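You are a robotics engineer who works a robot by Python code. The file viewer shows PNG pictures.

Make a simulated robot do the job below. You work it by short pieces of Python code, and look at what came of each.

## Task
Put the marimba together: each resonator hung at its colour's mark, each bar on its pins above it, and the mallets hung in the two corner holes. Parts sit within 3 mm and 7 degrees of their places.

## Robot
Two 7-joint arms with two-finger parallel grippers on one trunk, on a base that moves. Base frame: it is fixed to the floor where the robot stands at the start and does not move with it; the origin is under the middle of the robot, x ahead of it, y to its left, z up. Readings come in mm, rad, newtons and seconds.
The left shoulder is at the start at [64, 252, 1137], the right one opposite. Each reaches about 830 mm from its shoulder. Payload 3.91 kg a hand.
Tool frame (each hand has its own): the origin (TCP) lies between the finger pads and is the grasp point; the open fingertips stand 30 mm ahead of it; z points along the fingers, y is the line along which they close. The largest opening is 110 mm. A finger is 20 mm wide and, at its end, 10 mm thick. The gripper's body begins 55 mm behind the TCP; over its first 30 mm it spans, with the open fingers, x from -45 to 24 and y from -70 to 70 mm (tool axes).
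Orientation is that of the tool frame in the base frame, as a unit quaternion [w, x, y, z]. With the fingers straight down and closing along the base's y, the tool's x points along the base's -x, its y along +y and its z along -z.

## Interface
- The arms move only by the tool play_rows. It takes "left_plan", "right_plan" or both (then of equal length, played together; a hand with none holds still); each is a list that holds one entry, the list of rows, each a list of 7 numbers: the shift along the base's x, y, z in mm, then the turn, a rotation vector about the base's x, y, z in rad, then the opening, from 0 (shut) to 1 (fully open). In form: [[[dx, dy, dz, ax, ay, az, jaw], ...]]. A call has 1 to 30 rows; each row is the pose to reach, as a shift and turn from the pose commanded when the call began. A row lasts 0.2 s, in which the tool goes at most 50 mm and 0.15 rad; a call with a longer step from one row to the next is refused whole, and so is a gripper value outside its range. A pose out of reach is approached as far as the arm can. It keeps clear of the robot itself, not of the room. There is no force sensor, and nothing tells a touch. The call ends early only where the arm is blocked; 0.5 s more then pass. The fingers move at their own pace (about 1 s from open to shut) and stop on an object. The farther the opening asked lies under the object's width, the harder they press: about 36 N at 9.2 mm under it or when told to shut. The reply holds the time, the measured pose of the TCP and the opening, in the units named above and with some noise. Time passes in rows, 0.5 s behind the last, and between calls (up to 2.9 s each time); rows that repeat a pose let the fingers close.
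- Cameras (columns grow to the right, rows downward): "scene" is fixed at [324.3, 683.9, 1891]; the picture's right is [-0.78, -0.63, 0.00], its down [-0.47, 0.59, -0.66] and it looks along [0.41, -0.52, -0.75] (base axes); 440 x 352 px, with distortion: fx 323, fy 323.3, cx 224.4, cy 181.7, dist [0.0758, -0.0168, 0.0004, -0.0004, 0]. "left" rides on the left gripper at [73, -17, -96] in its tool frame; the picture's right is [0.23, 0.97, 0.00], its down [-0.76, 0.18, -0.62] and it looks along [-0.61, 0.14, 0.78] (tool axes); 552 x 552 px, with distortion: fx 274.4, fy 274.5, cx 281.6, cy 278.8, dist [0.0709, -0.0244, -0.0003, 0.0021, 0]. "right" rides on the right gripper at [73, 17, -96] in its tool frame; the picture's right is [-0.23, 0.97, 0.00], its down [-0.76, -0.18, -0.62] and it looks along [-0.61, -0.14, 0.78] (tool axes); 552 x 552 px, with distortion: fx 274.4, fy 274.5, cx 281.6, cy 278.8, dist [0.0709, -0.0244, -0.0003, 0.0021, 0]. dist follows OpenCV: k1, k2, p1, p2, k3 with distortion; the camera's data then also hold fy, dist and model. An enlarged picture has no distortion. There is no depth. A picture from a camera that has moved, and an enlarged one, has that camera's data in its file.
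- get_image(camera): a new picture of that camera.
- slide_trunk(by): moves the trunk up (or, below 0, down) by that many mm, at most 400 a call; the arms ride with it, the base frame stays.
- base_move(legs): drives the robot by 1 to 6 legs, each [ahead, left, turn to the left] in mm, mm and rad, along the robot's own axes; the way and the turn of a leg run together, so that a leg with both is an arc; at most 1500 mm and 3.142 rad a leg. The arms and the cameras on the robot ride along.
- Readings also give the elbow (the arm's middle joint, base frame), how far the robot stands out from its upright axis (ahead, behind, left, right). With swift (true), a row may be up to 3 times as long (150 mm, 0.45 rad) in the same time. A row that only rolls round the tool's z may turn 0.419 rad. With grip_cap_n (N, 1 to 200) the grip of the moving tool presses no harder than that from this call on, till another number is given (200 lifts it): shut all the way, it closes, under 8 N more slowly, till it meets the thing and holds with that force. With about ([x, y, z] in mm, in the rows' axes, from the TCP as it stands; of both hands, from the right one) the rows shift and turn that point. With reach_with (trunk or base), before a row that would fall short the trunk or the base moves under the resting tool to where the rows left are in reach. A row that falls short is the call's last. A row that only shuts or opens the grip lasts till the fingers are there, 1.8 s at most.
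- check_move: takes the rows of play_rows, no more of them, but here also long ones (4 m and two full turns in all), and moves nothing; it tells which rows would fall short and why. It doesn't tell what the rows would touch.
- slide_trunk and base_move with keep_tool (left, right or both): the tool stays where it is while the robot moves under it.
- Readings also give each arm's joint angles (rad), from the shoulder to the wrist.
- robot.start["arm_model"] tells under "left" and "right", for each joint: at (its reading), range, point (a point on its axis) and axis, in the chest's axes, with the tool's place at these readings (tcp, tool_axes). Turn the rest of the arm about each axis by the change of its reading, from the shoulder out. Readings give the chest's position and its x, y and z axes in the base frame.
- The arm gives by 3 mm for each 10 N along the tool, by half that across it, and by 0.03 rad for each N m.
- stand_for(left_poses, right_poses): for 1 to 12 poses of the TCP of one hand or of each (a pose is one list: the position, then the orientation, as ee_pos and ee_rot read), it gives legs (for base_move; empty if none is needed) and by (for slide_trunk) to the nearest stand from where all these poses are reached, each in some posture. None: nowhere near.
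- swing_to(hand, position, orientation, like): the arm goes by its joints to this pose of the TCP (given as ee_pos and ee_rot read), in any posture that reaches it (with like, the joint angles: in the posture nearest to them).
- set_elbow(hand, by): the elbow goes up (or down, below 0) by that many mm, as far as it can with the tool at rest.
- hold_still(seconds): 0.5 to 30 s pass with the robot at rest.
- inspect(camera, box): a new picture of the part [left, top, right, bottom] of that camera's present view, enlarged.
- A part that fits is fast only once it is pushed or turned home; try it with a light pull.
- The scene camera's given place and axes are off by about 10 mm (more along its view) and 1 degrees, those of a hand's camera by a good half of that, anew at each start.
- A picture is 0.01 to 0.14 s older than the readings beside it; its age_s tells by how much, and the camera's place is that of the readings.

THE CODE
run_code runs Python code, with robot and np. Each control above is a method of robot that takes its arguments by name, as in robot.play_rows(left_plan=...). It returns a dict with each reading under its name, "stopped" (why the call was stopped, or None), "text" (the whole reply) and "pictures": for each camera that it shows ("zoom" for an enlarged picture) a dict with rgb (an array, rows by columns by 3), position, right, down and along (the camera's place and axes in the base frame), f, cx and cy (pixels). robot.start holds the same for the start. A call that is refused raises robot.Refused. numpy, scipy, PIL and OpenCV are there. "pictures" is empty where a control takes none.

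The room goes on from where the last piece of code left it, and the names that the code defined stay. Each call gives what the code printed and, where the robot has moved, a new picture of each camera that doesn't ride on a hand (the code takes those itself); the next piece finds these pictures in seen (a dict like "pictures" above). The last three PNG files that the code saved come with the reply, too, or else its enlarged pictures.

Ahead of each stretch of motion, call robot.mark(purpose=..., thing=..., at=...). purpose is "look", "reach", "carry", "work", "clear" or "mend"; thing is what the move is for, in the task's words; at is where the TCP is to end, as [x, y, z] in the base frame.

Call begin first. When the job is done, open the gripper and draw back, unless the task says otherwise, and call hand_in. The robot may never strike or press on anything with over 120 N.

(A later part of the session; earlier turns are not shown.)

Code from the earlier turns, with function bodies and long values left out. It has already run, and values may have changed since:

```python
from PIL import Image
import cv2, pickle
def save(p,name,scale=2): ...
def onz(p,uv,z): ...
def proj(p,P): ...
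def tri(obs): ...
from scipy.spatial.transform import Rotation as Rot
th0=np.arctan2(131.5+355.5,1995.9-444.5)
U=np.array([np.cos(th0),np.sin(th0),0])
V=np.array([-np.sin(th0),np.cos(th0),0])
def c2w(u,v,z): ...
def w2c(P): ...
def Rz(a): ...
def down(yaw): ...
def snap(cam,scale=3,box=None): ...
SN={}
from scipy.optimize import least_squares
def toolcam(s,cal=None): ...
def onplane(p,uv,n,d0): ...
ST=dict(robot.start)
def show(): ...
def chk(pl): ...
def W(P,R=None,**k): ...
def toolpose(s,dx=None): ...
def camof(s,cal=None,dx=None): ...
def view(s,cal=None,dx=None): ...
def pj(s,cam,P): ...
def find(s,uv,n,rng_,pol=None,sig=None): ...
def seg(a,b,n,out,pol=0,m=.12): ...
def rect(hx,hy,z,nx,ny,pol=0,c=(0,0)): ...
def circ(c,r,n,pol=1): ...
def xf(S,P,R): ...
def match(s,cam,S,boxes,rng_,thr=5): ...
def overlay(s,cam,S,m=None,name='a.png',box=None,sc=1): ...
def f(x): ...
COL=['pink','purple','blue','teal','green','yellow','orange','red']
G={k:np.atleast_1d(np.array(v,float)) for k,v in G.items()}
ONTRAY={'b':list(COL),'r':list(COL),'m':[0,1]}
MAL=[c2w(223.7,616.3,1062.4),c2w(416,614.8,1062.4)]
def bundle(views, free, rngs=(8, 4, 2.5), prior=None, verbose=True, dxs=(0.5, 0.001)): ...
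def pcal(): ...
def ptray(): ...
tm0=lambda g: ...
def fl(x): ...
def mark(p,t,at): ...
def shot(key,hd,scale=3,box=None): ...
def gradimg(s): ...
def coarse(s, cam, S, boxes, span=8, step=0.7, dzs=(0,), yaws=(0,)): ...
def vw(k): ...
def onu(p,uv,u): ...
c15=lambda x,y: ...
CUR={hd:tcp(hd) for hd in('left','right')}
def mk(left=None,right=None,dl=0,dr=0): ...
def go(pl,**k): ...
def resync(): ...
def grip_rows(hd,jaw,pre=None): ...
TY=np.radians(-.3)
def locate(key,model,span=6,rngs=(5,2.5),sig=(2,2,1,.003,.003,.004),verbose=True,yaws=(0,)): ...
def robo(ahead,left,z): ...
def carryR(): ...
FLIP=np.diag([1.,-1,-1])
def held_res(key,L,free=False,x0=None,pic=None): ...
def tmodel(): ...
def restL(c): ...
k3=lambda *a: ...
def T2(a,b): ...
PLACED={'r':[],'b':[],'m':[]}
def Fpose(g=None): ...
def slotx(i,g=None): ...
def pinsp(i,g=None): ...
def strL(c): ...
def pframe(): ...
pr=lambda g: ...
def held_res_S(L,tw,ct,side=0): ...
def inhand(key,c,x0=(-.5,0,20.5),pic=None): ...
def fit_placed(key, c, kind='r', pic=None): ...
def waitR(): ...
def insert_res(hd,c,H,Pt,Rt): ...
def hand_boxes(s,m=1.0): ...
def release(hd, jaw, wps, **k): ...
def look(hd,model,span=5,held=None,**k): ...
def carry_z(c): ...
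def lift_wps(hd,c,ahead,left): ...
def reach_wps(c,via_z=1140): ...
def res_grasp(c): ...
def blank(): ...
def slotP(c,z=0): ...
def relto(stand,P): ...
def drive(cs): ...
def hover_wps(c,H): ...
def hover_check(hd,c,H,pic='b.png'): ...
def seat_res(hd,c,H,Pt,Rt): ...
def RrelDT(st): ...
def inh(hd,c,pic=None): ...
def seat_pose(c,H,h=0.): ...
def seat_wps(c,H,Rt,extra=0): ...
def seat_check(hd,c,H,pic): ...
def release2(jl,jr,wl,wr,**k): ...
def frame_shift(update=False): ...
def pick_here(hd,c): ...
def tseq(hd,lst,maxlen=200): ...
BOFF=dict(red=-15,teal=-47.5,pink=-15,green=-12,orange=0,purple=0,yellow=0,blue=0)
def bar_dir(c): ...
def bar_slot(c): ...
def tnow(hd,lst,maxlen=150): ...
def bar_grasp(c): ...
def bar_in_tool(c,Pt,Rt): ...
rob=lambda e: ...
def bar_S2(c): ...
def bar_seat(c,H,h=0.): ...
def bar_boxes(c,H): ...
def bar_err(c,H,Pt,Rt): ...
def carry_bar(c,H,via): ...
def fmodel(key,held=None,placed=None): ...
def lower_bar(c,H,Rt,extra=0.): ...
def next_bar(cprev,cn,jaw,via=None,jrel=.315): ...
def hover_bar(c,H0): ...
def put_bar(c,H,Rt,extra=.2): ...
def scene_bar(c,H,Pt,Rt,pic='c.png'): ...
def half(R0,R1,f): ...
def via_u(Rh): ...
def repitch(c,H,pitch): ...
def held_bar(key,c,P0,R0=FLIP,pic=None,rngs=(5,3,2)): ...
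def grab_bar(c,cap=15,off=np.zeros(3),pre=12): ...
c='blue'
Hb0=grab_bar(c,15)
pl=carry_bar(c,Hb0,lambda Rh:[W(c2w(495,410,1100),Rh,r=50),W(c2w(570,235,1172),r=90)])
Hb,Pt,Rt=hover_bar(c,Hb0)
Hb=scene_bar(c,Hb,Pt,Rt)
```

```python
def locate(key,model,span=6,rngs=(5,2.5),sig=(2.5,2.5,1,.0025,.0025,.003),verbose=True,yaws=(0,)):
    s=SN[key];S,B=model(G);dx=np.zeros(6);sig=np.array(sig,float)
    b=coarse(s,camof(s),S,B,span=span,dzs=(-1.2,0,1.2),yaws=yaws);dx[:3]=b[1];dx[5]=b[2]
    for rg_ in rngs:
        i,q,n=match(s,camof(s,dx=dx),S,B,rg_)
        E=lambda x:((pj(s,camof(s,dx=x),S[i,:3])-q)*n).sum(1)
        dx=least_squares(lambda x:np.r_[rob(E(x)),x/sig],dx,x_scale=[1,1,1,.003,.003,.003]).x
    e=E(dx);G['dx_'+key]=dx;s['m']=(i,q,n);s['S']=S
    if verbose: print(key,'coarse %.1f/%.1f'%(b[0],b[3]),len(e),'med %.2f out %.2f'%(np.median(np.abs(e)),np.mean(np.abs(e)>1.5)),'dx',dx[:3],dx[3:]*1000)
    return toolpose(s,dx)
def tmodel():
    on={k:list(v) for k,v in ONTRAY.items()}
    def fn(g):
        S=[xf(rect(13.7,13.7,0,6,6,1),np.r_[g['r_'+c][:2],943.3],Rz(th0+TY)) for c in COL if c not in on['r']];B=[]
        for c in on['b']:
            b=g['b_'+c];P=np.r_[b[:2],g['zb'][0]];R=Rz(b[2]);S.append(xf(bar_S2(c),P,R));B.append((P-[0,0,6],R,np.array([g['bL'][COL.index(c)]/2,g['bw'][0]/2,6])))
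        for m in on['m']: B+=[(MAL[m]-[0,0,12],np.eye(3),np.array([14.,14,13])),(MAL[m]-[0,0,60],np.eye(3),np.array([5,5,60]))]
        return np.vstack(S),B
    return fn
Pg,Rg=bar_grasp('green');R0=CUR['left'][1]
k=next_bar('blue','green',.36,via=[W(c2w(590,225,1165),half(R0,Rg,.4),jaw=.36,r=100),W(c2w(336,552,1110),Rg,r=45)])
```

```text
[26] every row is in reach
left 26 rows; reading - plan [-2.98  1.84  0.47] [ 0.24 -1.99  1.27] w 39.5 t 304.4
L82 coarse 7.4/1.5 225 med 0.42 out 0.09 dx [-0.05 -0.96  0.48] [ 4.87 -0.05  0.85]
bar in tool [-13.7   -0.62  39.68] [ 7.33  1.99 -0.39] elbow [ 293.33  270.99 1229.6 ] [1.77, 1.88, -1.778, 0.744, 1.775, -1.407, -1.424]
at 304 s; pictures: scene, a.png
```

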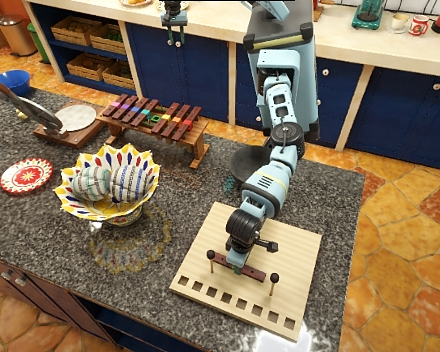

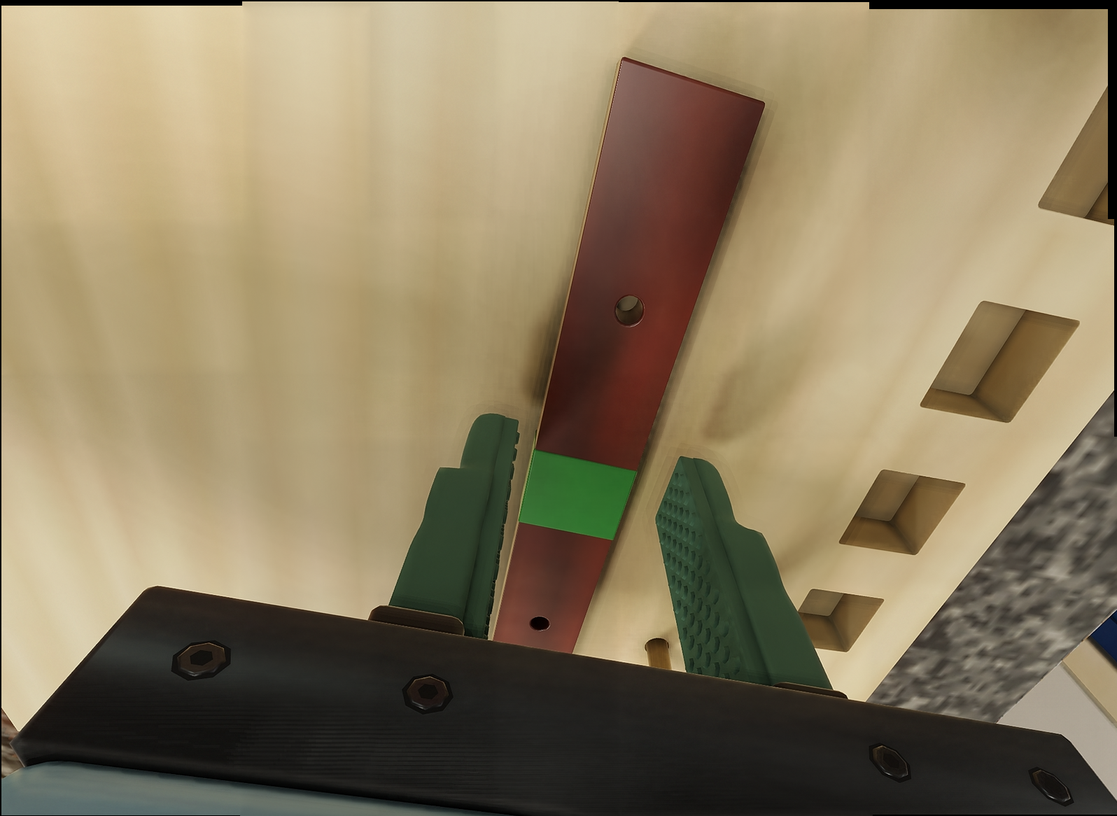

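```python
c='green';Hb0=grab_bar(c,15)
R0=CUR['left'][1]
pl=carry_bar(c,Hb0,lambda Rh:[W(c2w(345,510,1095),half(R0,Rh,.08),r=50),W(c2w(545,255,1172),half(R0,Rh,.7),r=90)]);chk(pl);go(pl)
Hb,Pt,Rt=hover_bar(c,Hb0);Hb=scene_bar(c,Hb,Pt,Rt);bar_err(c,Hb,Pt,Rt)
```

```text
left 4 rows; reading - plan [0.52 1.44 0.47] [-8.24 -0.69 -0.6 ] w 27.3 t 306.5
L83 coarse 7.1/1.5 164 med 0.45 out 0.04 dx [ 1.81 -1.43 -0.08] [ 4.22 -1.2  -2.49]
tray says [-11.71   0.19  21.28] [-2.48 -1.71 -1.08]
L83 102 med 0.23 out 0.04 top [-11.73   0.19  21.2 ] rot [-2.62 -0.15 -1.36] holes [38.89  0.12 21.21] [-62.36   0.26  21.19]
[22] every row is in reach
left 22 rows; reading - plan [-0.26 -0.44 -1.91] [ 1.01 -1.23  2.64] w 27.3 t 311.5
L84 coarse 7.6/2.0 106 med 0.37 out 0.07 dx [ 1.83 -0.6  -0.57] [ 0.22 -0.51  0.29]
L84 99 med 0.33 out 0.06 top [-11.85   0.26  21.24] rot [-2.48 -7.61  0.78] holes [38.77  0.3  21.63] [-62.48   0.22  20.86]
near hole [-0.23 -1.83 26.2 ] far hole [-0.42 -1.84 26.18]
elbow [ 578.15  268.47 1247.6 ] [1.873, 1.0, -1.326, 1.763, 1.651, -1.843, 2.145]
scene: 27 0.23 [array([ 0.08, -1.82, 26.22]), array([-0.31, -1.82, 26.17])]
fused shift [ 0.04 -0.    0.04]
near hole [-0.19 -1.83 26.24] far hole [-0.39 -1.84 26.22]
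at 312 s; pictures: scene, b.png, a.png, c.png
```

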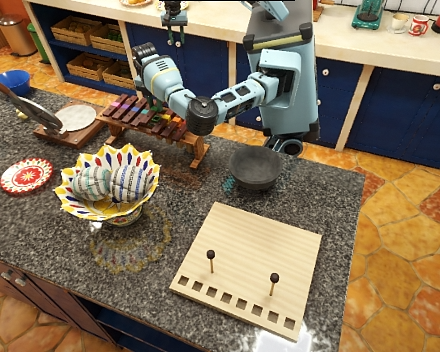

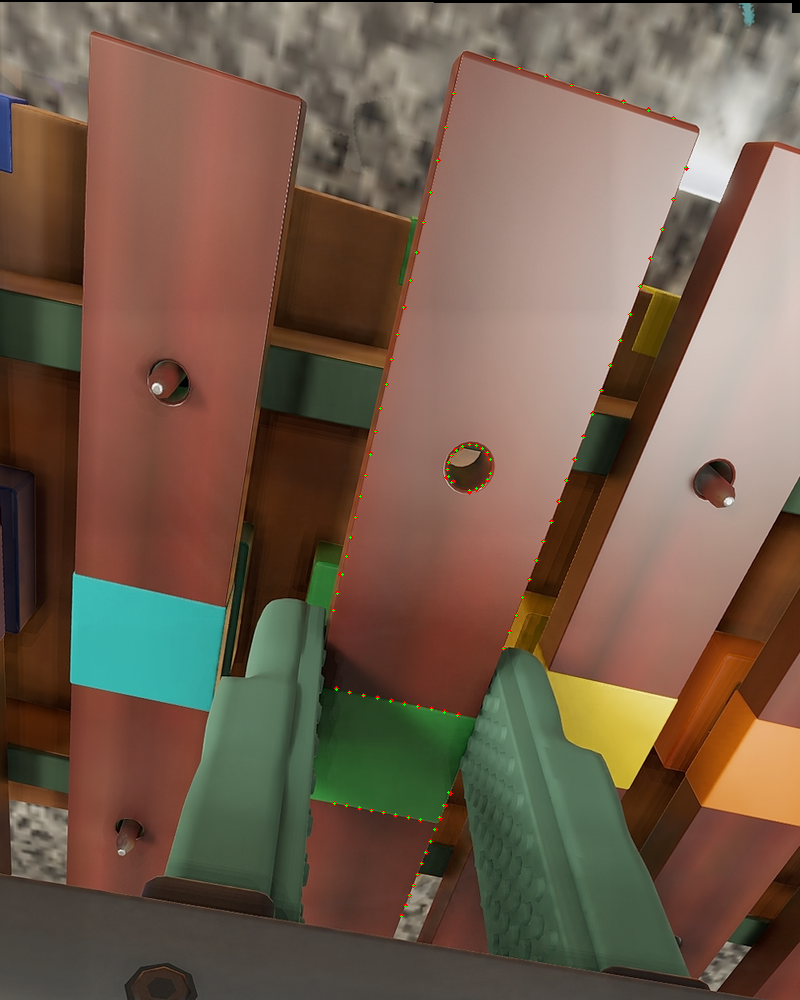

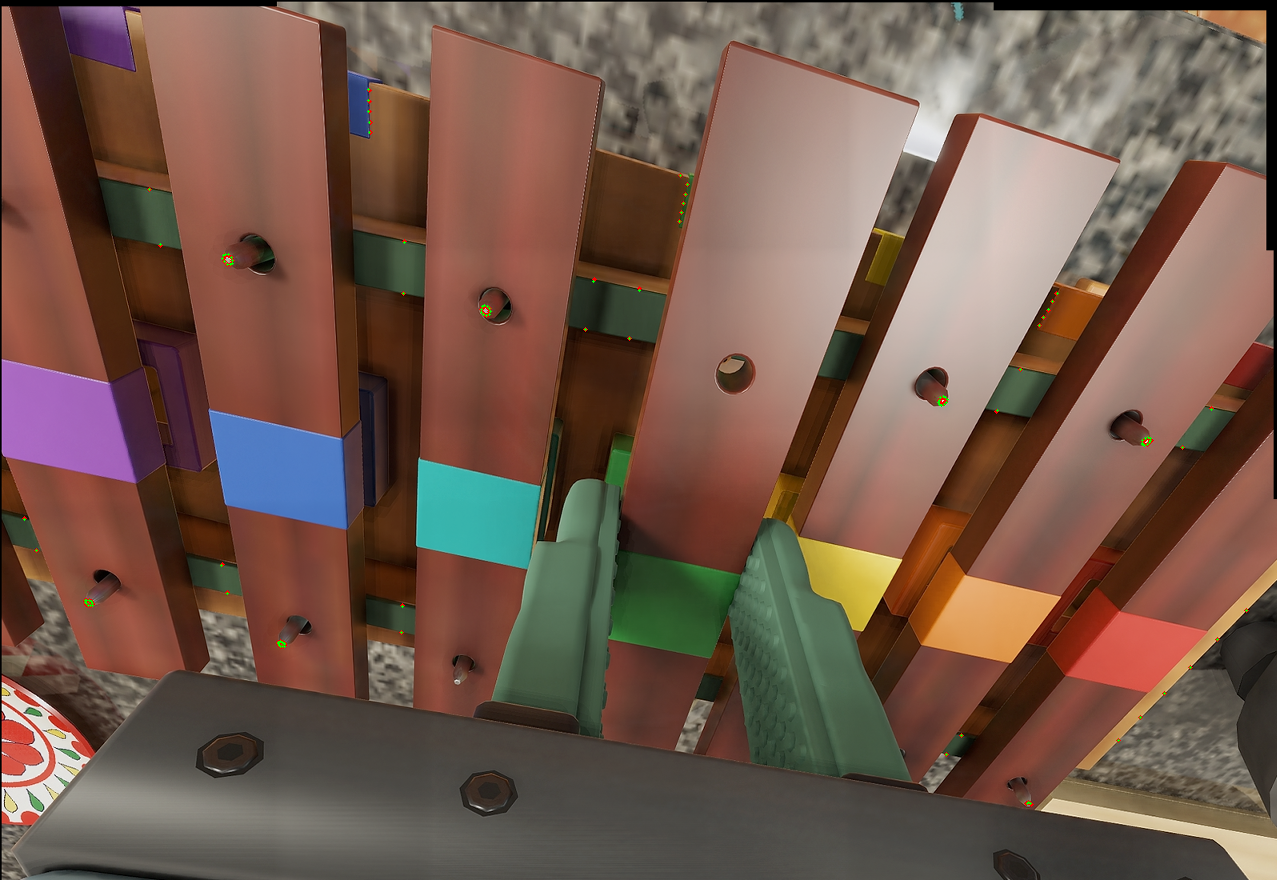

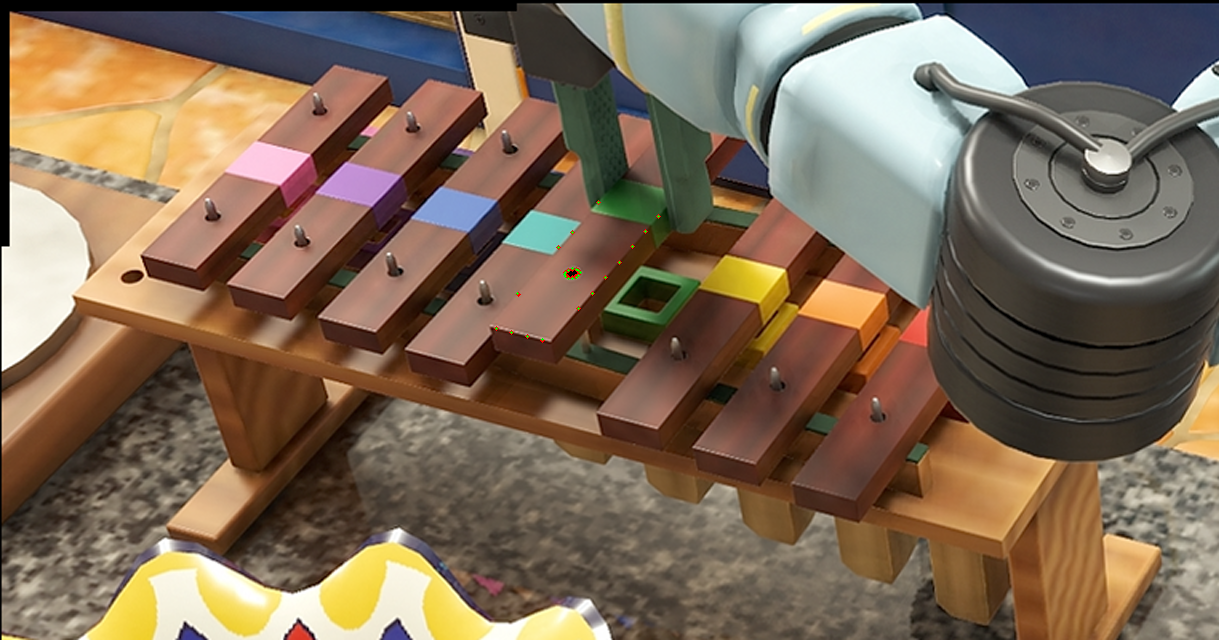

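```python
e=put_bar(c,Hb,Rt)
Zm=snap('scene',6,[195,240,290,305]);save(Zm,'a.png',2.5)
```

```text
[5] every row is in reach
left 5 rows; reading - plan [-1.05  1.36  1.32] [ 0.64  1.57 -0.07] w 27.3 t 312.8
L85 coarse 7.5/2.1 74 med 0.85 out 0.11 dx [ 0.9  -0.29  0.2 ] [ 0.67 -0.46 -0.05]
L85 99 med 0.25 out 0.05 top [-11.84   0.27  21.26] rot [-2.54 -8.4   0.88] holes [38.79  0.31 21.69] [-62.46   0.22  20.84]
near hole [0.09 0.67 1.01] far hole [0.14 0.67 1.07]
scene: 30 0.14 [array([0.66, 0.57, 1.09]), array([0.25, 0.56, 1.06])]
fused shift [ 0.07 -0.03  0.13]
at 313 s; pictures: scene, b.png, c.png, a.png
```

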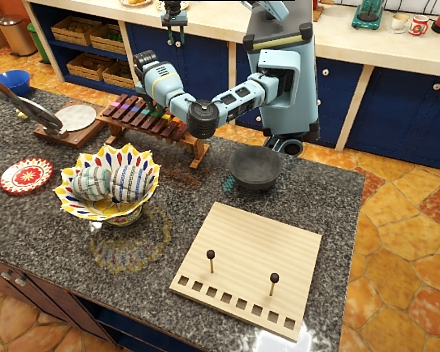

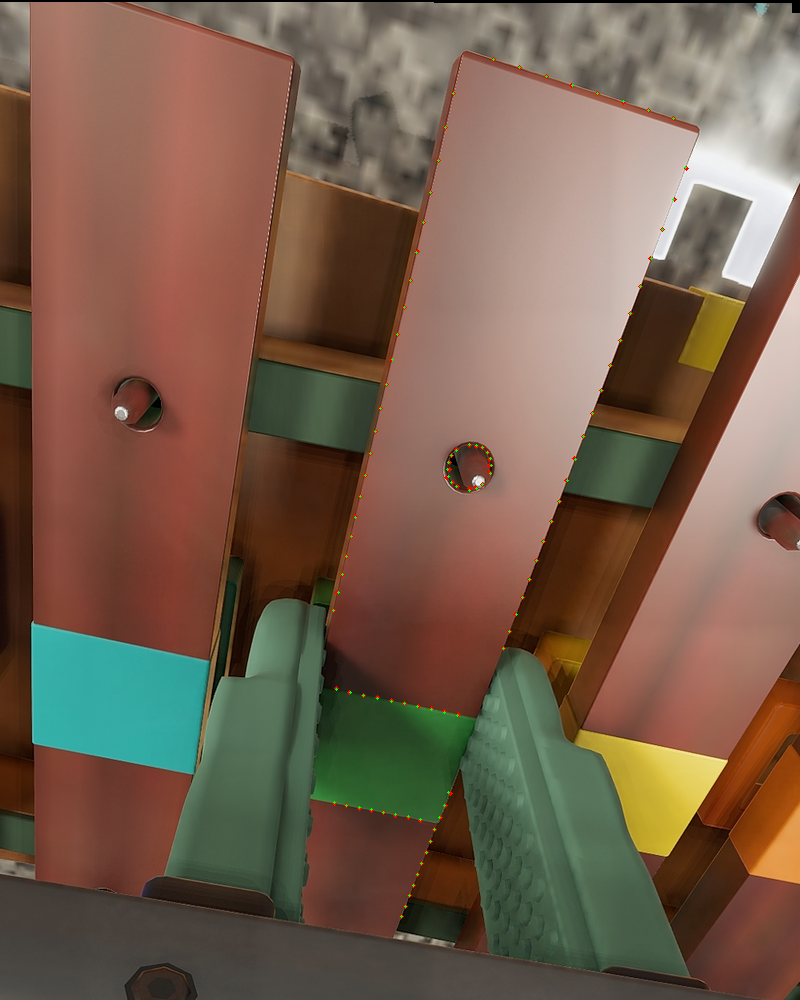

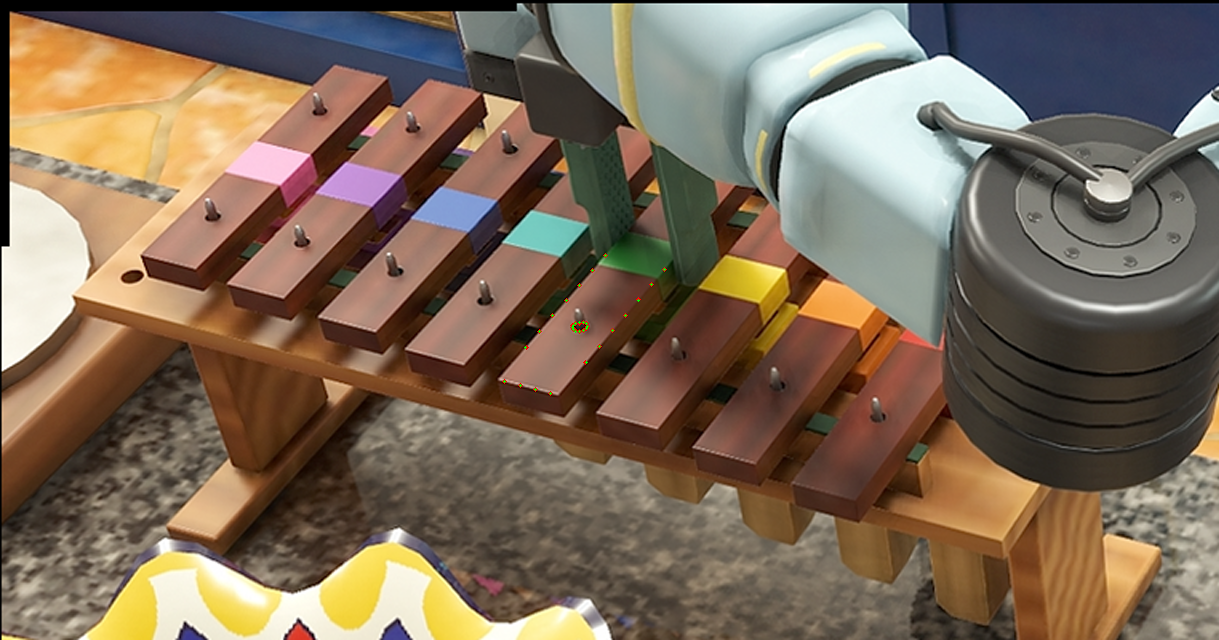

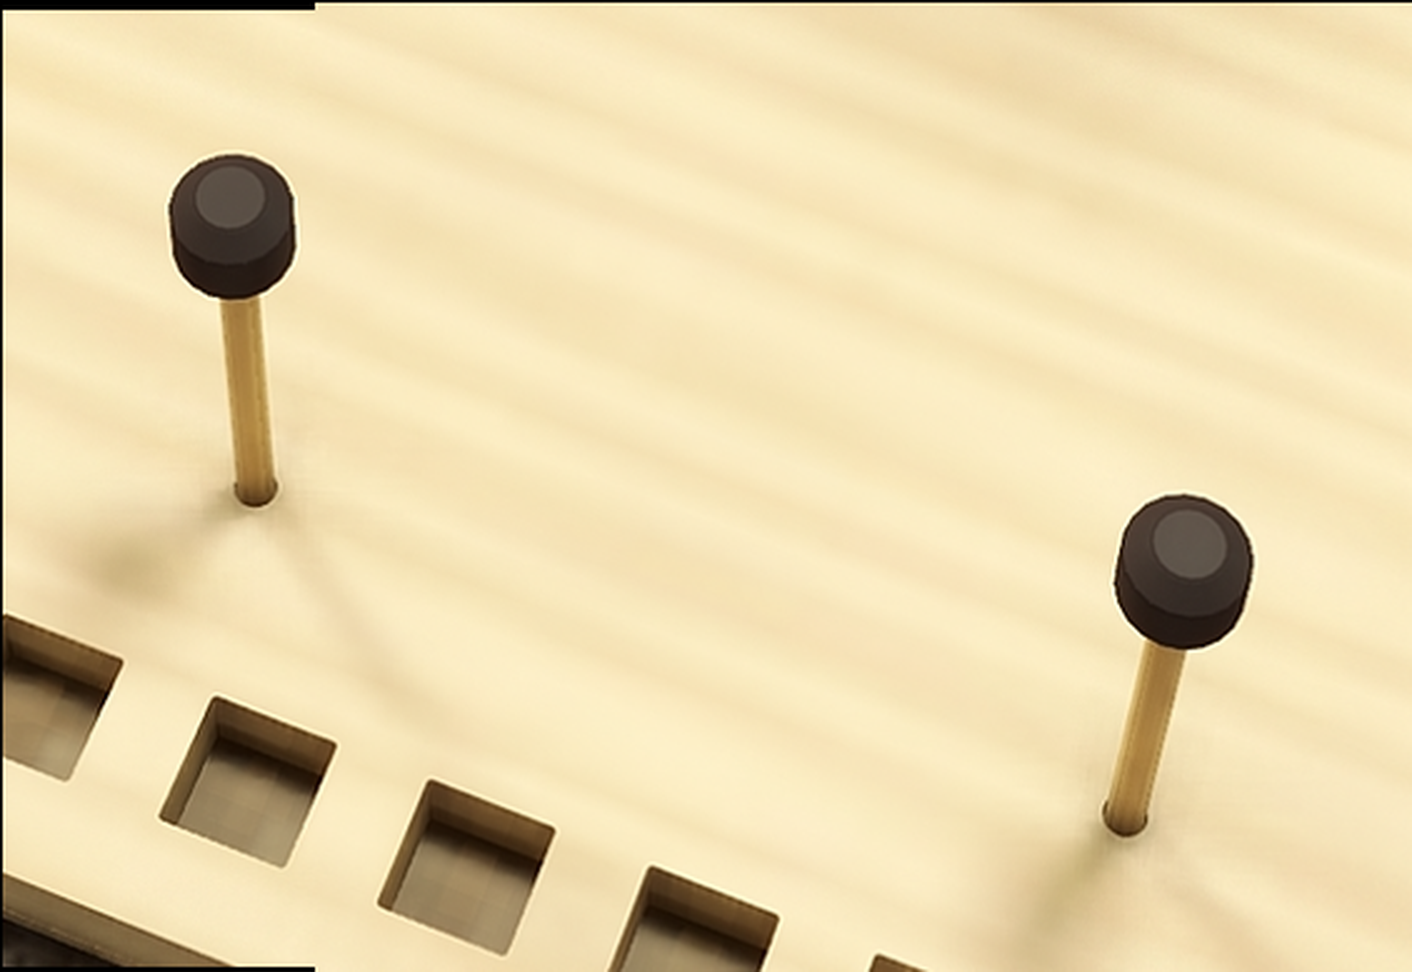

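```python
vm=view(Zm);k25=lambda *a:(np.array(a,float)+.5)/2.5-.5
vS=view(SN['St']);v0=vw('L0');v1=vw('L1');v3=vw('L3')
MAL[0]=tri([(vm,k25(1190,544)),(v1,(748,703)),(v0,(729,855))])[0];MAL[1]=tri([(vm,k25(229,197)),(v3,c15(310,790))])[0];print(w2c(MAL[0]),w2c(MAL[1]))
MB=[onz(vm,k25(1125,817),943.3),onz(vm,k25(256,489),943.3)];print(w2c(MB[0]),w2c(MB[1]))
for m,uvs in((0,[(1182,621),(1178,650)]),(1,[(233,265),(235,298)])):
    n=vm['position']-MAL[m];n[2]=0;n/=np.linalg.norm(n)
    print(onplane(vm,[k25(*u) for u in uvs],n,(MAL[m]+13*n)@n)[:,2])
print(np.linalg.norm(np.diff(onz(vm,[k25(1116,570),k25(1253,570)],1053),axis=0)),np.linalg.norm(np.diff(onz(vm,[k25(1128,720),k25(1168,728)],985),axis=0)))
TH=np.radians(28);HC=12.5
def tiltR(psi): # fingers lean toward the heading psi (counter frame, deg)
    return down(th0+np.radians(psi))@Rot.from_rotvec([0,-TH,0]).as_matrix()
print(tiltR(0)[:,2]@U,tiltR(0)[:,0])
GZ=24.
def holeP(sg,z=0): Pf,Rf=Fpose();return Pf+Rf@[G['fc'][0],sg*G['fc'][1],z]
for m,psi,sg in((1,92,1),(0,107,-1),(0,107,1)):
    Rg=tiltR(psi);Pg=MAL[m]-[0,0,HC]-Rg[:,2]*GZ;Rs=tiltR(0);Ps=holeP(sg,13)-Rs[:,2]*GZ
    print(m,sg,tnow('left',[(c2w(600,230,1170),half(CUR['left'][1],Rg,.6)),(Pg-Rg[:,2]*45,Rg),(Pg,Rg),(Pg+[0,0,130],Rg),(c2w(600,250,1275),tiltR(50)),(Ps+[0,0,175]-U*30,Rs),(Ps+[0,0,165],Rs),(Ps,Rs)],200))
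```

```text
[ 220.93  618.36 1064.85] [ 409.42  617.24 1064.56]
[220.91 618.8  943.3 ] [408.87 617.7  943.3 ]
[1061.1  1049.32]
[1062.16 1049.29]
24.82150980197349 7.690850157438039
0.46947156278589075 [-0.84 -0.26 -0.47]
1 1 every row is in reach
0 -1 left hand would fall short: row 1, 2, 3, 4, 5, 6 (row 1: joint 6 at its end (1 is at the shoulder); short by 61.0 mm and 0.07 rad; another posture of the arm reaches the last pose; with reach_with the
0 1 left hand would fall short: row 1, 2, 3, 4, 5, 6 (row 1: joint 6 at its end (1 is at the shoulder); short by 61.0 mm and 0.07 rad; another posture of the arm reaches the last pose; with reach_with the
at 313 s; pictures: scene
```

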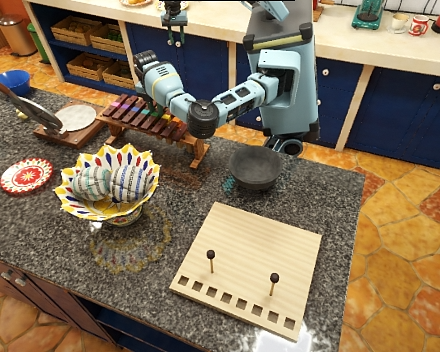

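```python
DN=np.array([np.sin(TH),0,np.cos(TH)]);TT=np.array([4,0,30.])-12.2*DN
def mal_grasp(m,psi): R=tiltR(psi);return MAL[m]-R@TT,R
_tm=tmodel
def tmodel():
    fn=_tm();on=list(ONTRAY['m'])
    def f2(g):
        S,B=fn(g);X=[circ(MAL[m]+[0,0,.0],6.8,16,0) for m in on]+[circ(MB[m],4.6,12,0) for m in(0,1)]
        X+=[seg(c2w(118.4,710,943.3),c2w(511,708.2,943.3),2,V)][:0]
        B=[(c_-[0,0,1.2],R_,hs) for c_,R_,hs in B]
        return np.vstack([S]+X),B
    return f2
PLACED['b'].append('green');m=1;Pg,Rg=mal_grasp(m,92);P,R0=CUR['left'];mark('reach','mallet',Pg)
pl=release('left',.315,[W(np.r_[P[:2],1172],v=26,r=22),W(c2w(600,290,1170),half(R0,Rg,.5),jaw=.39,r=100),W(Pg-Rg[:,2]*90,Rg,r=40),W(Pg-Rg[:,2]*24,v=26)]);chk(pl);go(pl)
k,Pt,Rt=look('left','tray',span=6);print('top in tool',Rt.T@(MAL[m]-Pt),'want',TT+[0,0,24],w2c(ST['left_elbow']),ST['left_joint angles'])
overlay(SN[k],camof(SN[k],dx=G['dx_'+k]),SN[k]['S'],SN[k]['m'],'a.png',[0,0,1596,1000],.9)
s=frame_shift(True);save(s,'b.png',1.5)
```

```text
[21] every row is in reach
left 21 rows; reading - plan [-1.32  1.85  2.29] [-3.08 -3.1  -5.9 ] w 42.8 t 318.0
L86 coarse 7.6/1.8 182 med 0.21 out 0.03 dx [ 3.35 -1.78 -0.95] [0.91 1.66 0.85]
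top in tool [-2.73  0.72 44.84] want [-1.73  0.   43.23] [ 249.46  245.45 1259.2 ] [1.655, 2.046, -1.393, 1.323, 1.328, -1.239, 0.723]
frame moved by [-0.24  0.65] 0.142 61 0.18
at 318 s; pictures: scene, a.png, b.png
```

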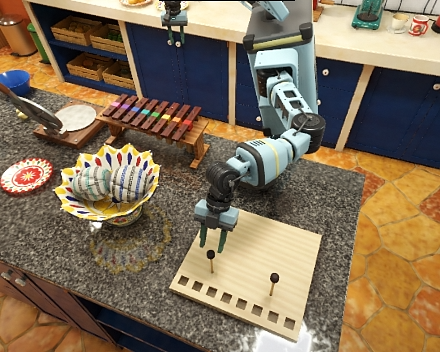

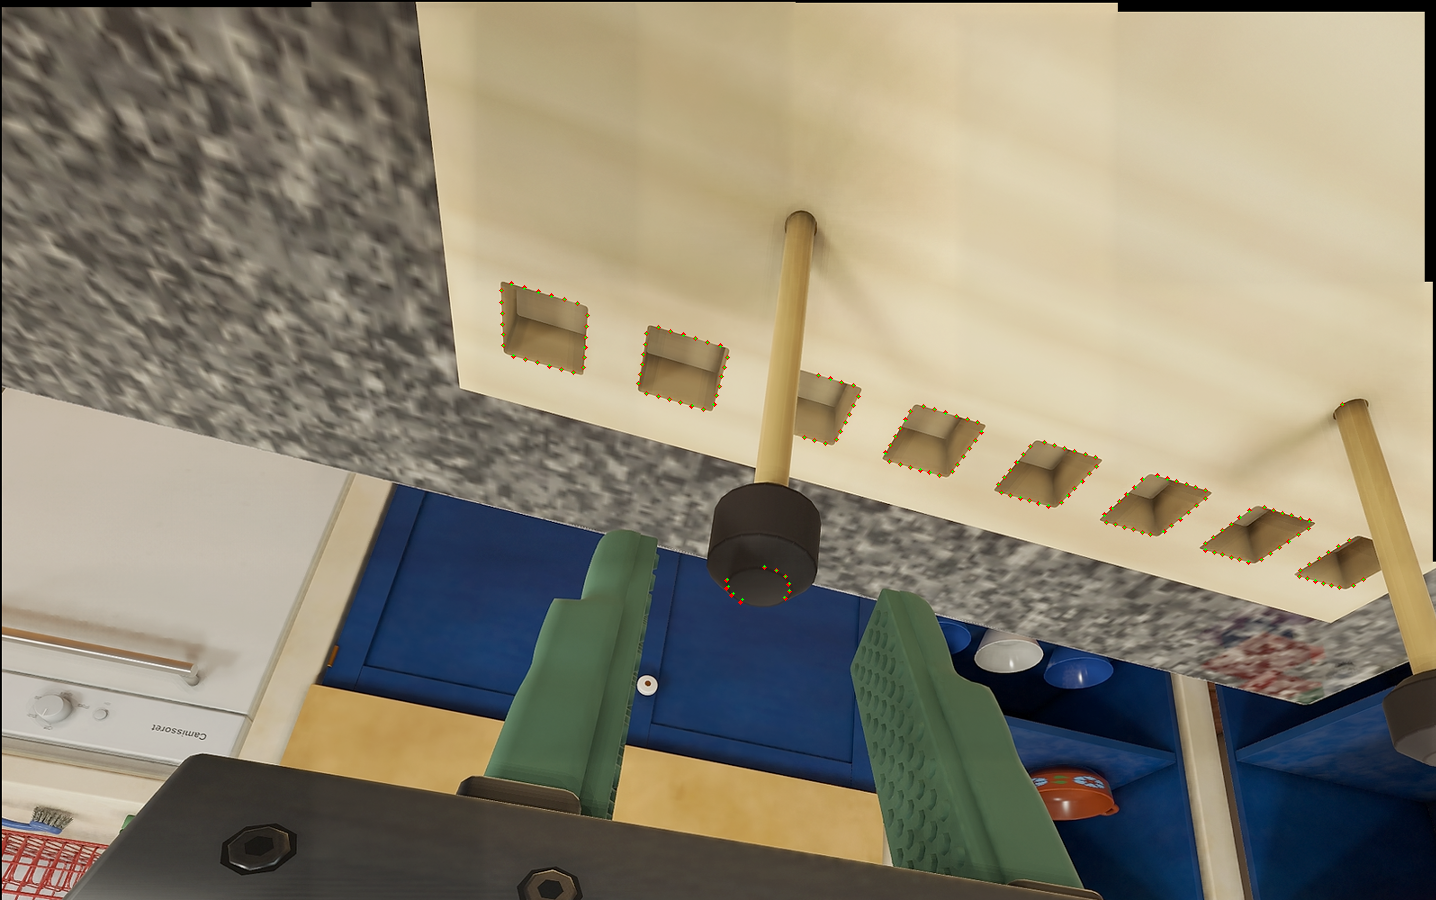

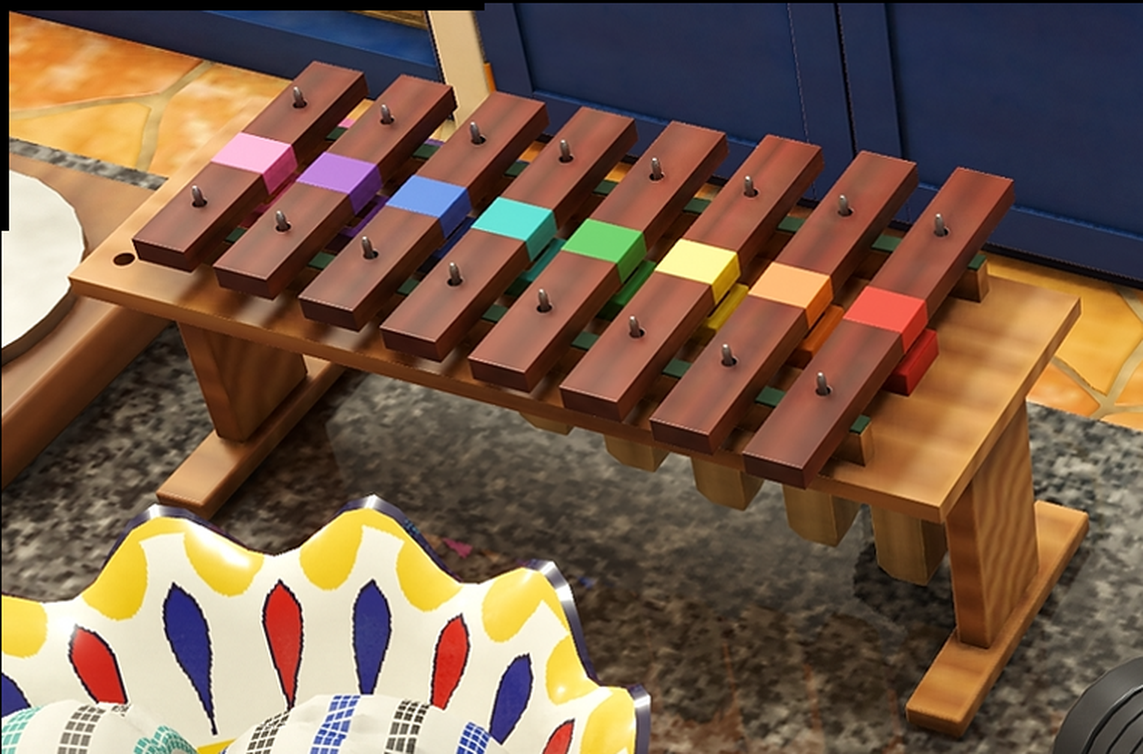

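```python
m=1;Pg,Rg=mal_grasp(1,92)
mark('reach','mallet',Pg)
pl=grip_rows('left',0.,mk(left=[W(Pg,Rg,v=8)]));chk(pl)
r=go(pl,grip_cap_n=15);show()
s=shot('M1g','left');save(s,'a.png',0.6)
z=snap('scene',6,None) if False else None
```

```text
[5] every row is in reach
left 5 rows; reading - plan [-2.47  3.02  0.78] [2.82 1.05 5.38] w 22.7 t 320.4
t 320.4 base [ 457.14 -283.63   12.14] chest [977.6, -484.2, 1235.0]
left [ 651.3  349.1 1081.5] c [ 408.34  610.32 1081.5 ] yaw 92.31 z [-0.1595, 0.4444, -0.8815] w 22.7 q [1.66, 2.011, -1.461, 1.257, 1.335, -1.169, 0.717] elb [ 258.81  251.53 1251.1 ]
right [1448.4 -344.8 1191.2] c [ 961.02 -290.46 1191.2 ] yaw -67.12 z [-0.0032, -0.0117, -0.9999] w 39.1 q [2.307, 0.421, -1.805, 1.515, 2.009, -1.585, 2.424] elb [ 843.59 -572.75 1366.8 ]
at 320 s; pictures: scene, a.png
```

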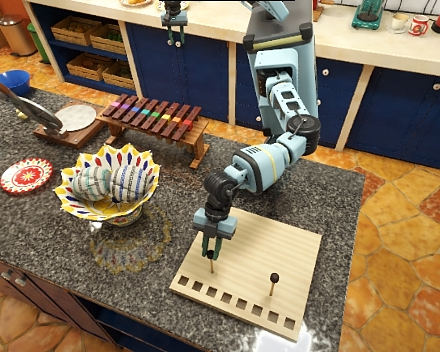

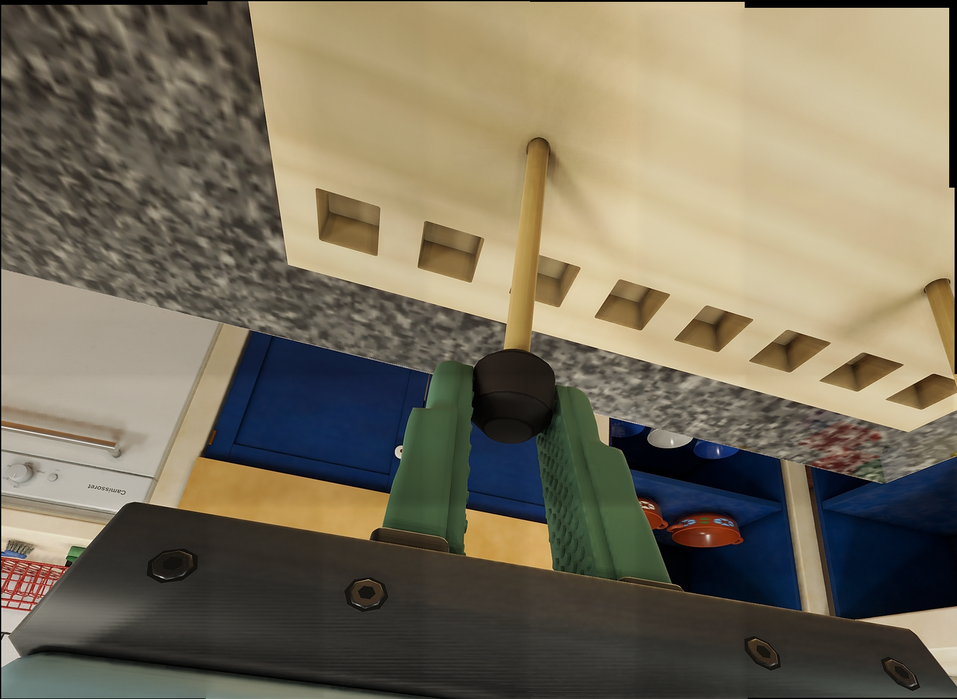

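```python
ONTRAY['m'].remove(1)
cur0=CUR['left']
key,Pt,Rt=look('left','tray')
print('CUR before',cur0[0],'vision',Pt,'dR',Rot.from_matrix(Rt@cur0[1].T).as_rotvec()*1000)
print('top in tool',Rt.T@(MAL[1]-Pt),'base in tool',Rt.T@(MB[1]-Pt))
# enlarged view of the mallet
sz=snap('left',6,[250,70,345,275]);sz['w']=ST['left_width'];SN['M1z']=sz
tc=toolcam(sz)
im=(255*(sz['rgb']/255.)**.7).astype(np.uint8).copy()
top=Rt.T@(MAL[1]-Pt);bot=Rt.T@(MB[1]-Pt);d=(bot-top)/np.linalg.norm(bot-top)
e1=np.cross(d,[0,1,0]);e1/=np.linalg.norm(e1);e2=np.cross(d,e1)
for h,r_ in[(0,7),(4.4,12.4),(16.7,12.4),(60,3.95),(90,3.95),(np.linalg.norm(bot-top),3.95)]:
    a=np.linspace(0,2*np.pi,40);P=top+h*d+r_*(np.cos(a)[:,None]*e1+np.sin(a)[:,None]*e2)
    for p in proj(tc,P): cv2.circle(im,(int(round(p[0])),int(round(p[1]))),1,(0,255,0),-1)
Image.fromarray(im).save('a.png');print(im.shape)
```

```text
L87 coarse 7.6/2.1 186 med 0.13 out 0.02 dx [ 3.3  -1.99  0.33] [-3.05  0.01  1.42]
CUR before [ 653.77  346.08 1080.72] vision [ 653.47  347.53 1081.01] dR [-1.88  1.02  4.67]
top in tool [-0.32  0.13 18.79] base in tool [ 56.03   0.46 126.16]
(1201, 567, 3)
at 320 s; pictures: a.png
```

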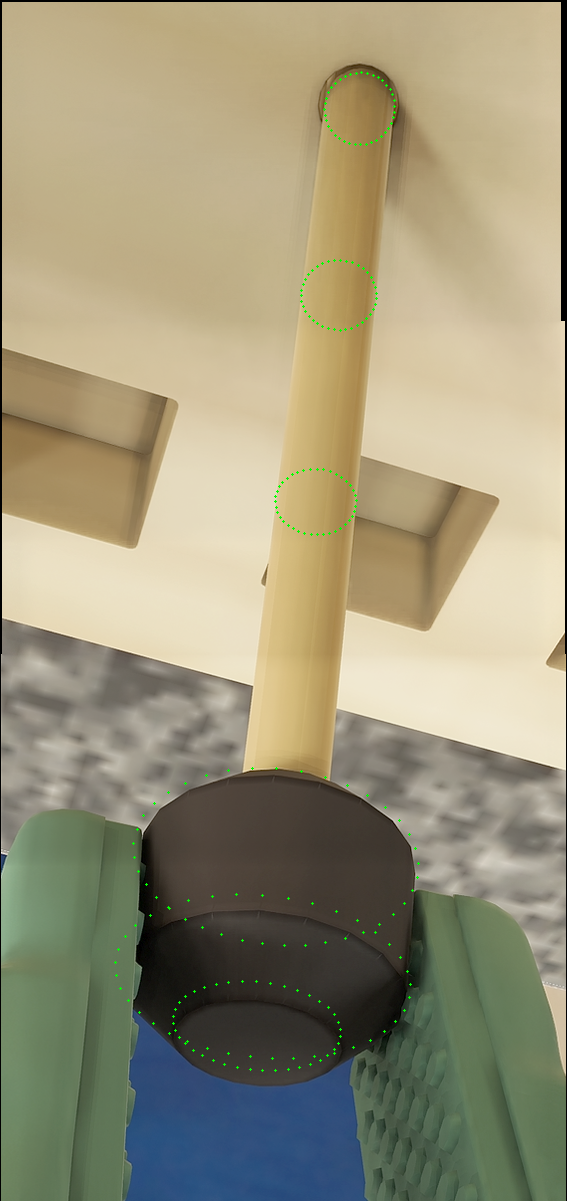

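```python
im=(255*(np.clip(sz['rgb'][740:1110,90:460]/140.,0,1))**.7).astype(np.uint8)
Image.fromarray(cv2.resize(im,None,fx=3,fy=3,interpolation=cv2.INTER_CUBIC)).save('a.png')
```

```text
at 320 s; pictures: a.png
```

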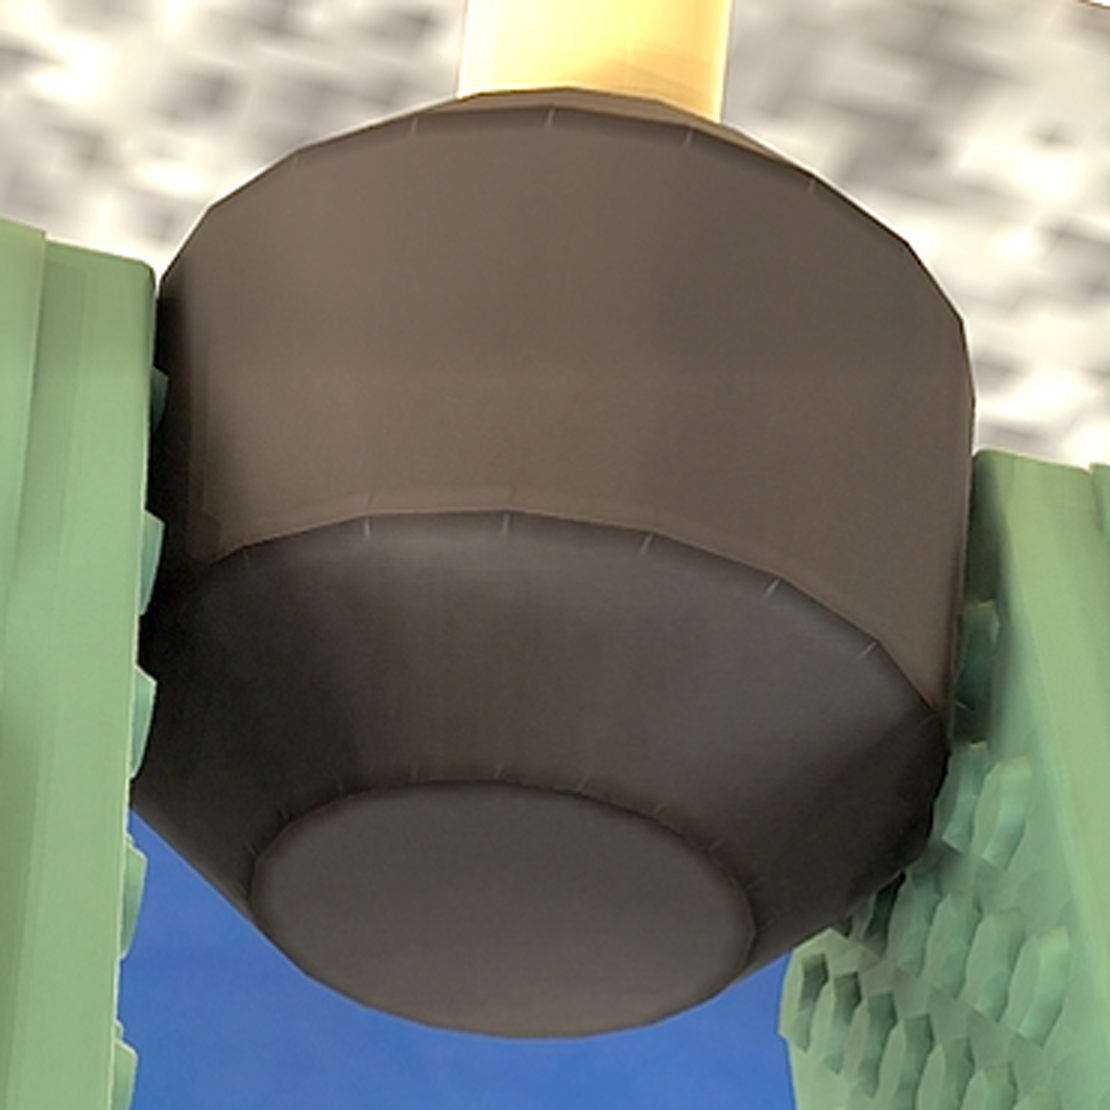

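```python
def basis(d):
    e1=np.cross([0,1,0],d);e1/=np.linalg.norm(e1);return e1,np.cross(d,e1)
def cdist(pic,pts,c,d,r):
    e1,e2=basis(d);a=np.linspace(0,2*np.pi,721);uv=proj(pic,c+r*(np.cos(a)[:,None]*e1+np.sin(a)[:,None]*e2))
    ct=uv.mean(0);out=[]
    for p in pts:
        i=np.linalg.norm(uv[:-1]-p,axis=1).argmin();t=uv[i+1]-uv[i];n=np.array([t[1],-t[0]])/np.linalg.norm(t)
        out.append((p-uv[i])@n)
    return np.array(out)
def sil(pic,top,d,r,hs):
    # silhouette samples of the shaft as rows of S (pic's frame)
    v=top-pic['position'];v=v-(v@d)*d;D=np.linalg.norm(v);v/=D;w=np.cross(d,v);out=[]
    for g in(-1,1):
        n=g*w*np.sqrt(1-(r/D)**2)-v*r/D
        out+=[np.r_[top+h*d+r*n,d,n,0] for h in hs]
    return np.array(out)
def camp(p): return (p['position'],np.c_[p['right'],p['down'],p['along']])
def edges(pic,S,rng_,thr=4):
    cam=camp(pic);P=S[:,:3];uv=pj(pic,cam,P);t=pj(pic,cam,P+S[:,3:6]*.5)-uv;t/=np.linalg.norm(t,axis=1)[:,None];n=np.c_[-t[:,1],t[:,0]]
    n*=np.where(((pj(pic,cam,P+S[:,6:9]*.5)-uv)*n).sum(1)<0,-1,1)[:,None]
    off,st=find(pic,uv,n,rng_,S[:,9]);g=st>thr
    return np.where(g)[0],(uv+off[:,None]*n)[g],n[g]
cv_=lambda L:(np.array(L,float)+.5)/3-.5+[90,740]
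p0=cv_([(252,893),(286,820),(340,792),(414,780),(500,780),(582,793),(660,817),(716,850),(748,890),(755,935),(745,968),(700,1003),(620,1030),(540,1038),(440,1025),(340,988),(270,935)])
p1=cv_([(245,546),(366,515),(508,511),(651,532),(778,579),(878,641),(935,708)])
p2=cv_([(162,280),(212,205),(298,152),(417,115),(554,106),(693,129),(817,176),(906,243),(963,320)])
p3=cv_([(470,93),(570,87),(690,110)])
hs=np.linspace(32,112,30)
S=sil(tc,top,d,3.95,hs);i,q,n=edges(tc,S,8)
def unp(x): 
    d=np.array([x[3],x[4],0.]);d[2]=np.sqrt(1-d@d);return x[:3],d
def E(x):
    t,d=unp(x);r0,r1,h1,h2,h3,rs=x[5:]
    es=((pj(tc,camp(tc),sil(tc,t,d,rs,hs)[i,:3])-q)*n).sum(1)
    b=bot-t;b=b-(b@d)*d
    return np.r_[cdist(tc,p0,t,d,r0),cdist(tc,p1,t+h1*d,d,r1),cdist(tc,p2,t+h2*d,d,r1),cdist(tc,p3,t+h3*d,d,r0),rob(es),b/.4,(t+10*d)[1]/.2,((t-top)@d)/.7]
x=least_squares(E,np.r_[top,d[:2],7,12,4.4,16.7,21,3.95]).x;print(x.round(3).tolist(),np.abs(E(x)).round(1))
TM,DM=unp(x);print(TM,DM.round(4).tolist(),'world dir',(Rt@DM).round(4).tolist(), 'base',TM+((bot-TM)@DM)*DM,bot)
```

```text
[-1.513, 0.5, 18.28, 0.472, -0.002, 7.03, 12.035, 4.923, 17.991, 22.895, 3.907] [0.5 0.8 0.9 0.5 1.1 1.1 0.1 0.7 0.4 0.1 1.  0.3 0.2 0.5 0.3 1.2 0.7 0.1 0.4 0.  0.  0.8 0.1 0.7 0.6 0.1 0.5 0.1 0.5 0.1 0.3 0.5 0.4 0.6 0.7 0.1 0.2 0.5 0.3
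 0.4 0.4 0.4 0.4 0.4 0.4 0.4 0.5 0.6 0.7 0.2 0.2 0.1 0.1 0.3 0.3 0.3 0.1 0.1 0.1 0.3 0.5 0.2 0.9 0.5 0.4 0.5 0.6 0.6 0.3 0.  0.3 0.1 1.9 1.3 0.  0.1 0.  0.1
 0.1 0.6 1.4 1.6 0.1 0.2 0.2 0.1 0.1 0.  0.1 0.1 0.  0.1 0.1 0.1 0.2 0.3 0.4 0.2 2.4 1.4]
[-1.51  0.5  18.28] [0.4716, -0.0017, 0.8818] world dir [0.0014, -0.0036, -1.0] base [ 56.15   0.29 126.09] [ 56.03   0.46 126.16]
at 320 s; pictures: none, as the robot has not moved
```

```python
print('tray',{k:(np.round(v,1) if not isinstance(v,dict) else '') for k,v in G.items() if not k.startswith('dx_')})
def plumb(R,dm): # turn R so that the shaft (dm in tool) hangs straight down
    w=R@dm;ax=np.cross(w,[0,0,-1.]);return Rot.from_rotvec(ax).as_matrix()@R
Rh=plumb(tiltR(0),DM);H=holeP(1);up=np.array([0,0,1.])
hov=lambda h,Rh=Rh,H=H:H+h*up-Rh@TM
P0,R0=CUR['left']
wps=[W(P0+35*up,R0,v=10),W(P0+120*up,R0),W(c2w(600,250,1278),tiltR(50)),W(hov(195)-35*U,Rh),W(hov(160),Rh,v=15)]
pl=mk(left=wps);print(len(pl['left_plan'][0]));print(np.array(pl['left_plan'][0]).round(2))
```

```text
tray {'zb': array([954.9]), 'bw': array([27.8]), 'hr': array([3.1]), 'bL': array([146.4, 155.8, 164.9, 173.4, 183.2, 192. , 201.2, 209.7]), 'bs': array([ 81.4,  86.2,  91.4,  96.2, 101.3, 106.4, 111.2, 116.1]), 'ca': array([32.1]), 'ci': array([20.1]), 'ct': array([11.]), 'tw': array([25.4]), 'zt': array([943.3]), 'cal_left': array([-3.9, -4.7, -2. ,  0. , -0. , -0. ]), 'cal_right': array([-6. , -0.7,  9.5,  0. , -0. , -0. ]), 'cal_scene': array([-0.1, -4.7, -5.1,  0. , -0. ,  0. ]), 'b_pink': array([448.5, 221.2,   1.9]), 'r_pink': array([565.6, 390.7, 994. ,   0.3]), 'b_purple': array([640.5, 229.2,  -2.8]), 'r_purple': array([ 430.5,  349.2, 1003.2,    0.3]), 'b_blue': array([773.8, 218.6,   1.9]), 'r_blue': array([ 655.6,  418.4, 1012. ,    0.3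]), 'b_teal': array([424.4, 174.2,   1.9]), 'r_teal': array([ 520.5,  376.9, 1021. ,    0.3]), 'b_green': array([599.7, 294.8,  -2.9]), 'r_green': array([ 385.5,  335.4, 1030. ,    0.3]), 'b_yellow': array([660.3, 118. ,  -2.9]), 'r_yellow': array([ 700.6,  432.3, 1038.8,    0.3]), 'b_orange': array([644.8, 188.3,  -2.8]), 'r_orange': array([ 475.5,  363.1, 1048.1,    0.3]), 'b_red': array([505.3, 162.2,   1.9]), 'r_red': array([ 610.5,  404.6, 1057.2,    0.3]), 'F': array([1229. ,   47. , 1061.5,    0.3]), 'fp': array([46.1]), 'fa': array([13.8]), 'fh': array([20.1]), 'frw': array([4.8]), 'fs': array([ 81.4, 116.2]), 'fpr': array([2.]), 'fd': array([-220.3,  220.5,   75.2]), 'fc': array([203.5,  55.3,   4.5])}
29
[[   0.      0.      9.61    0.     -0.     -0.      0.  ]
 [   0.      0.     19.32    0.     -0.     -0.      0.  ]
 [   0.      0.     29.03    0.     -0.     -0.      0.  ]
 [   0.      0.     40.69    0.     -0.     -0.      0.  ]
 [   0.      0.     69.77    0.     -0.     -0.      0.  ]
 [   3.29   -3.25  109.94    0.     -0.     -0.01    0.  ]
 [  26.87  -26.52  127.17    0.     -0.     -0.07    0.  ]
 [  58.1   -57.33  135.5     0.     -0.     -0.15    0.  ]
 [  89.33  -88.15  143.83    0.     -0.     -0.23    0.  ]
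 [ 120.56 -118.96  152.16    0.     -0.     -0.31    0.  ]
 [ 151.78 -149.78  160.49    0.     -0.     -0.39    0.  ]
 [ 183.01 -180.6   168.82    0.     -0.     -0.47    0.  ]
 [ 214.24 -211.41  177.15    0.     -0.     -0.55    0.  ]
 [ 245.47 -242.23  185.48    0.     -0.     -0.63    0.  ]
 [ 277.09 -271.8   193.53    0.     -0.     -0.71    0.  ]
 [ 315.7  -279.32  196.59    0.     -0.     -0.79    0.  ]
 [ 359.46 -270.55  195.97    0.     -0.     -0.88    0.  ]
 [ 403.23 -261.75  195.33    0.     -0.     -0.98    0.  ]
 [ 447.01 -252.94  194.7     0.     -0.     -1.07    0.  ]
 [ 490.78 -244.13  194.06    0.     -0.     -1.16    0.  ]
 [ 534.56 -235.33  193.43    0.     -0.     -1.25    0.  ]
 [ 578.34 -226.52  192.79    0.     -0.     -1.34    0.  ]
 [ 622.11 -217.71  192.16    0.     -0.     -1.43    0.  ]
 [ 665.89 -208.91  191.52    0.     -0.     -1.52    0.  ]
 [ 699.52 -201.87  188.61    0.     -0.     -1.58    0.  ]
 [ 713.86 -198.36  182.59    0.     -0.     -1.6     0.  ]
 [ 724.8  -195.33  174.82    0.     -0.     -1.61    0.  ]
 [ 734.78 -192.25  164.87    0.     -0.     -1.61    0.  ]
 [ 743.36 -189.56  155.88    0.     -0.     -1.61    0.  ]]
at 320 s; pictures: none, as the robot has not moved
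```

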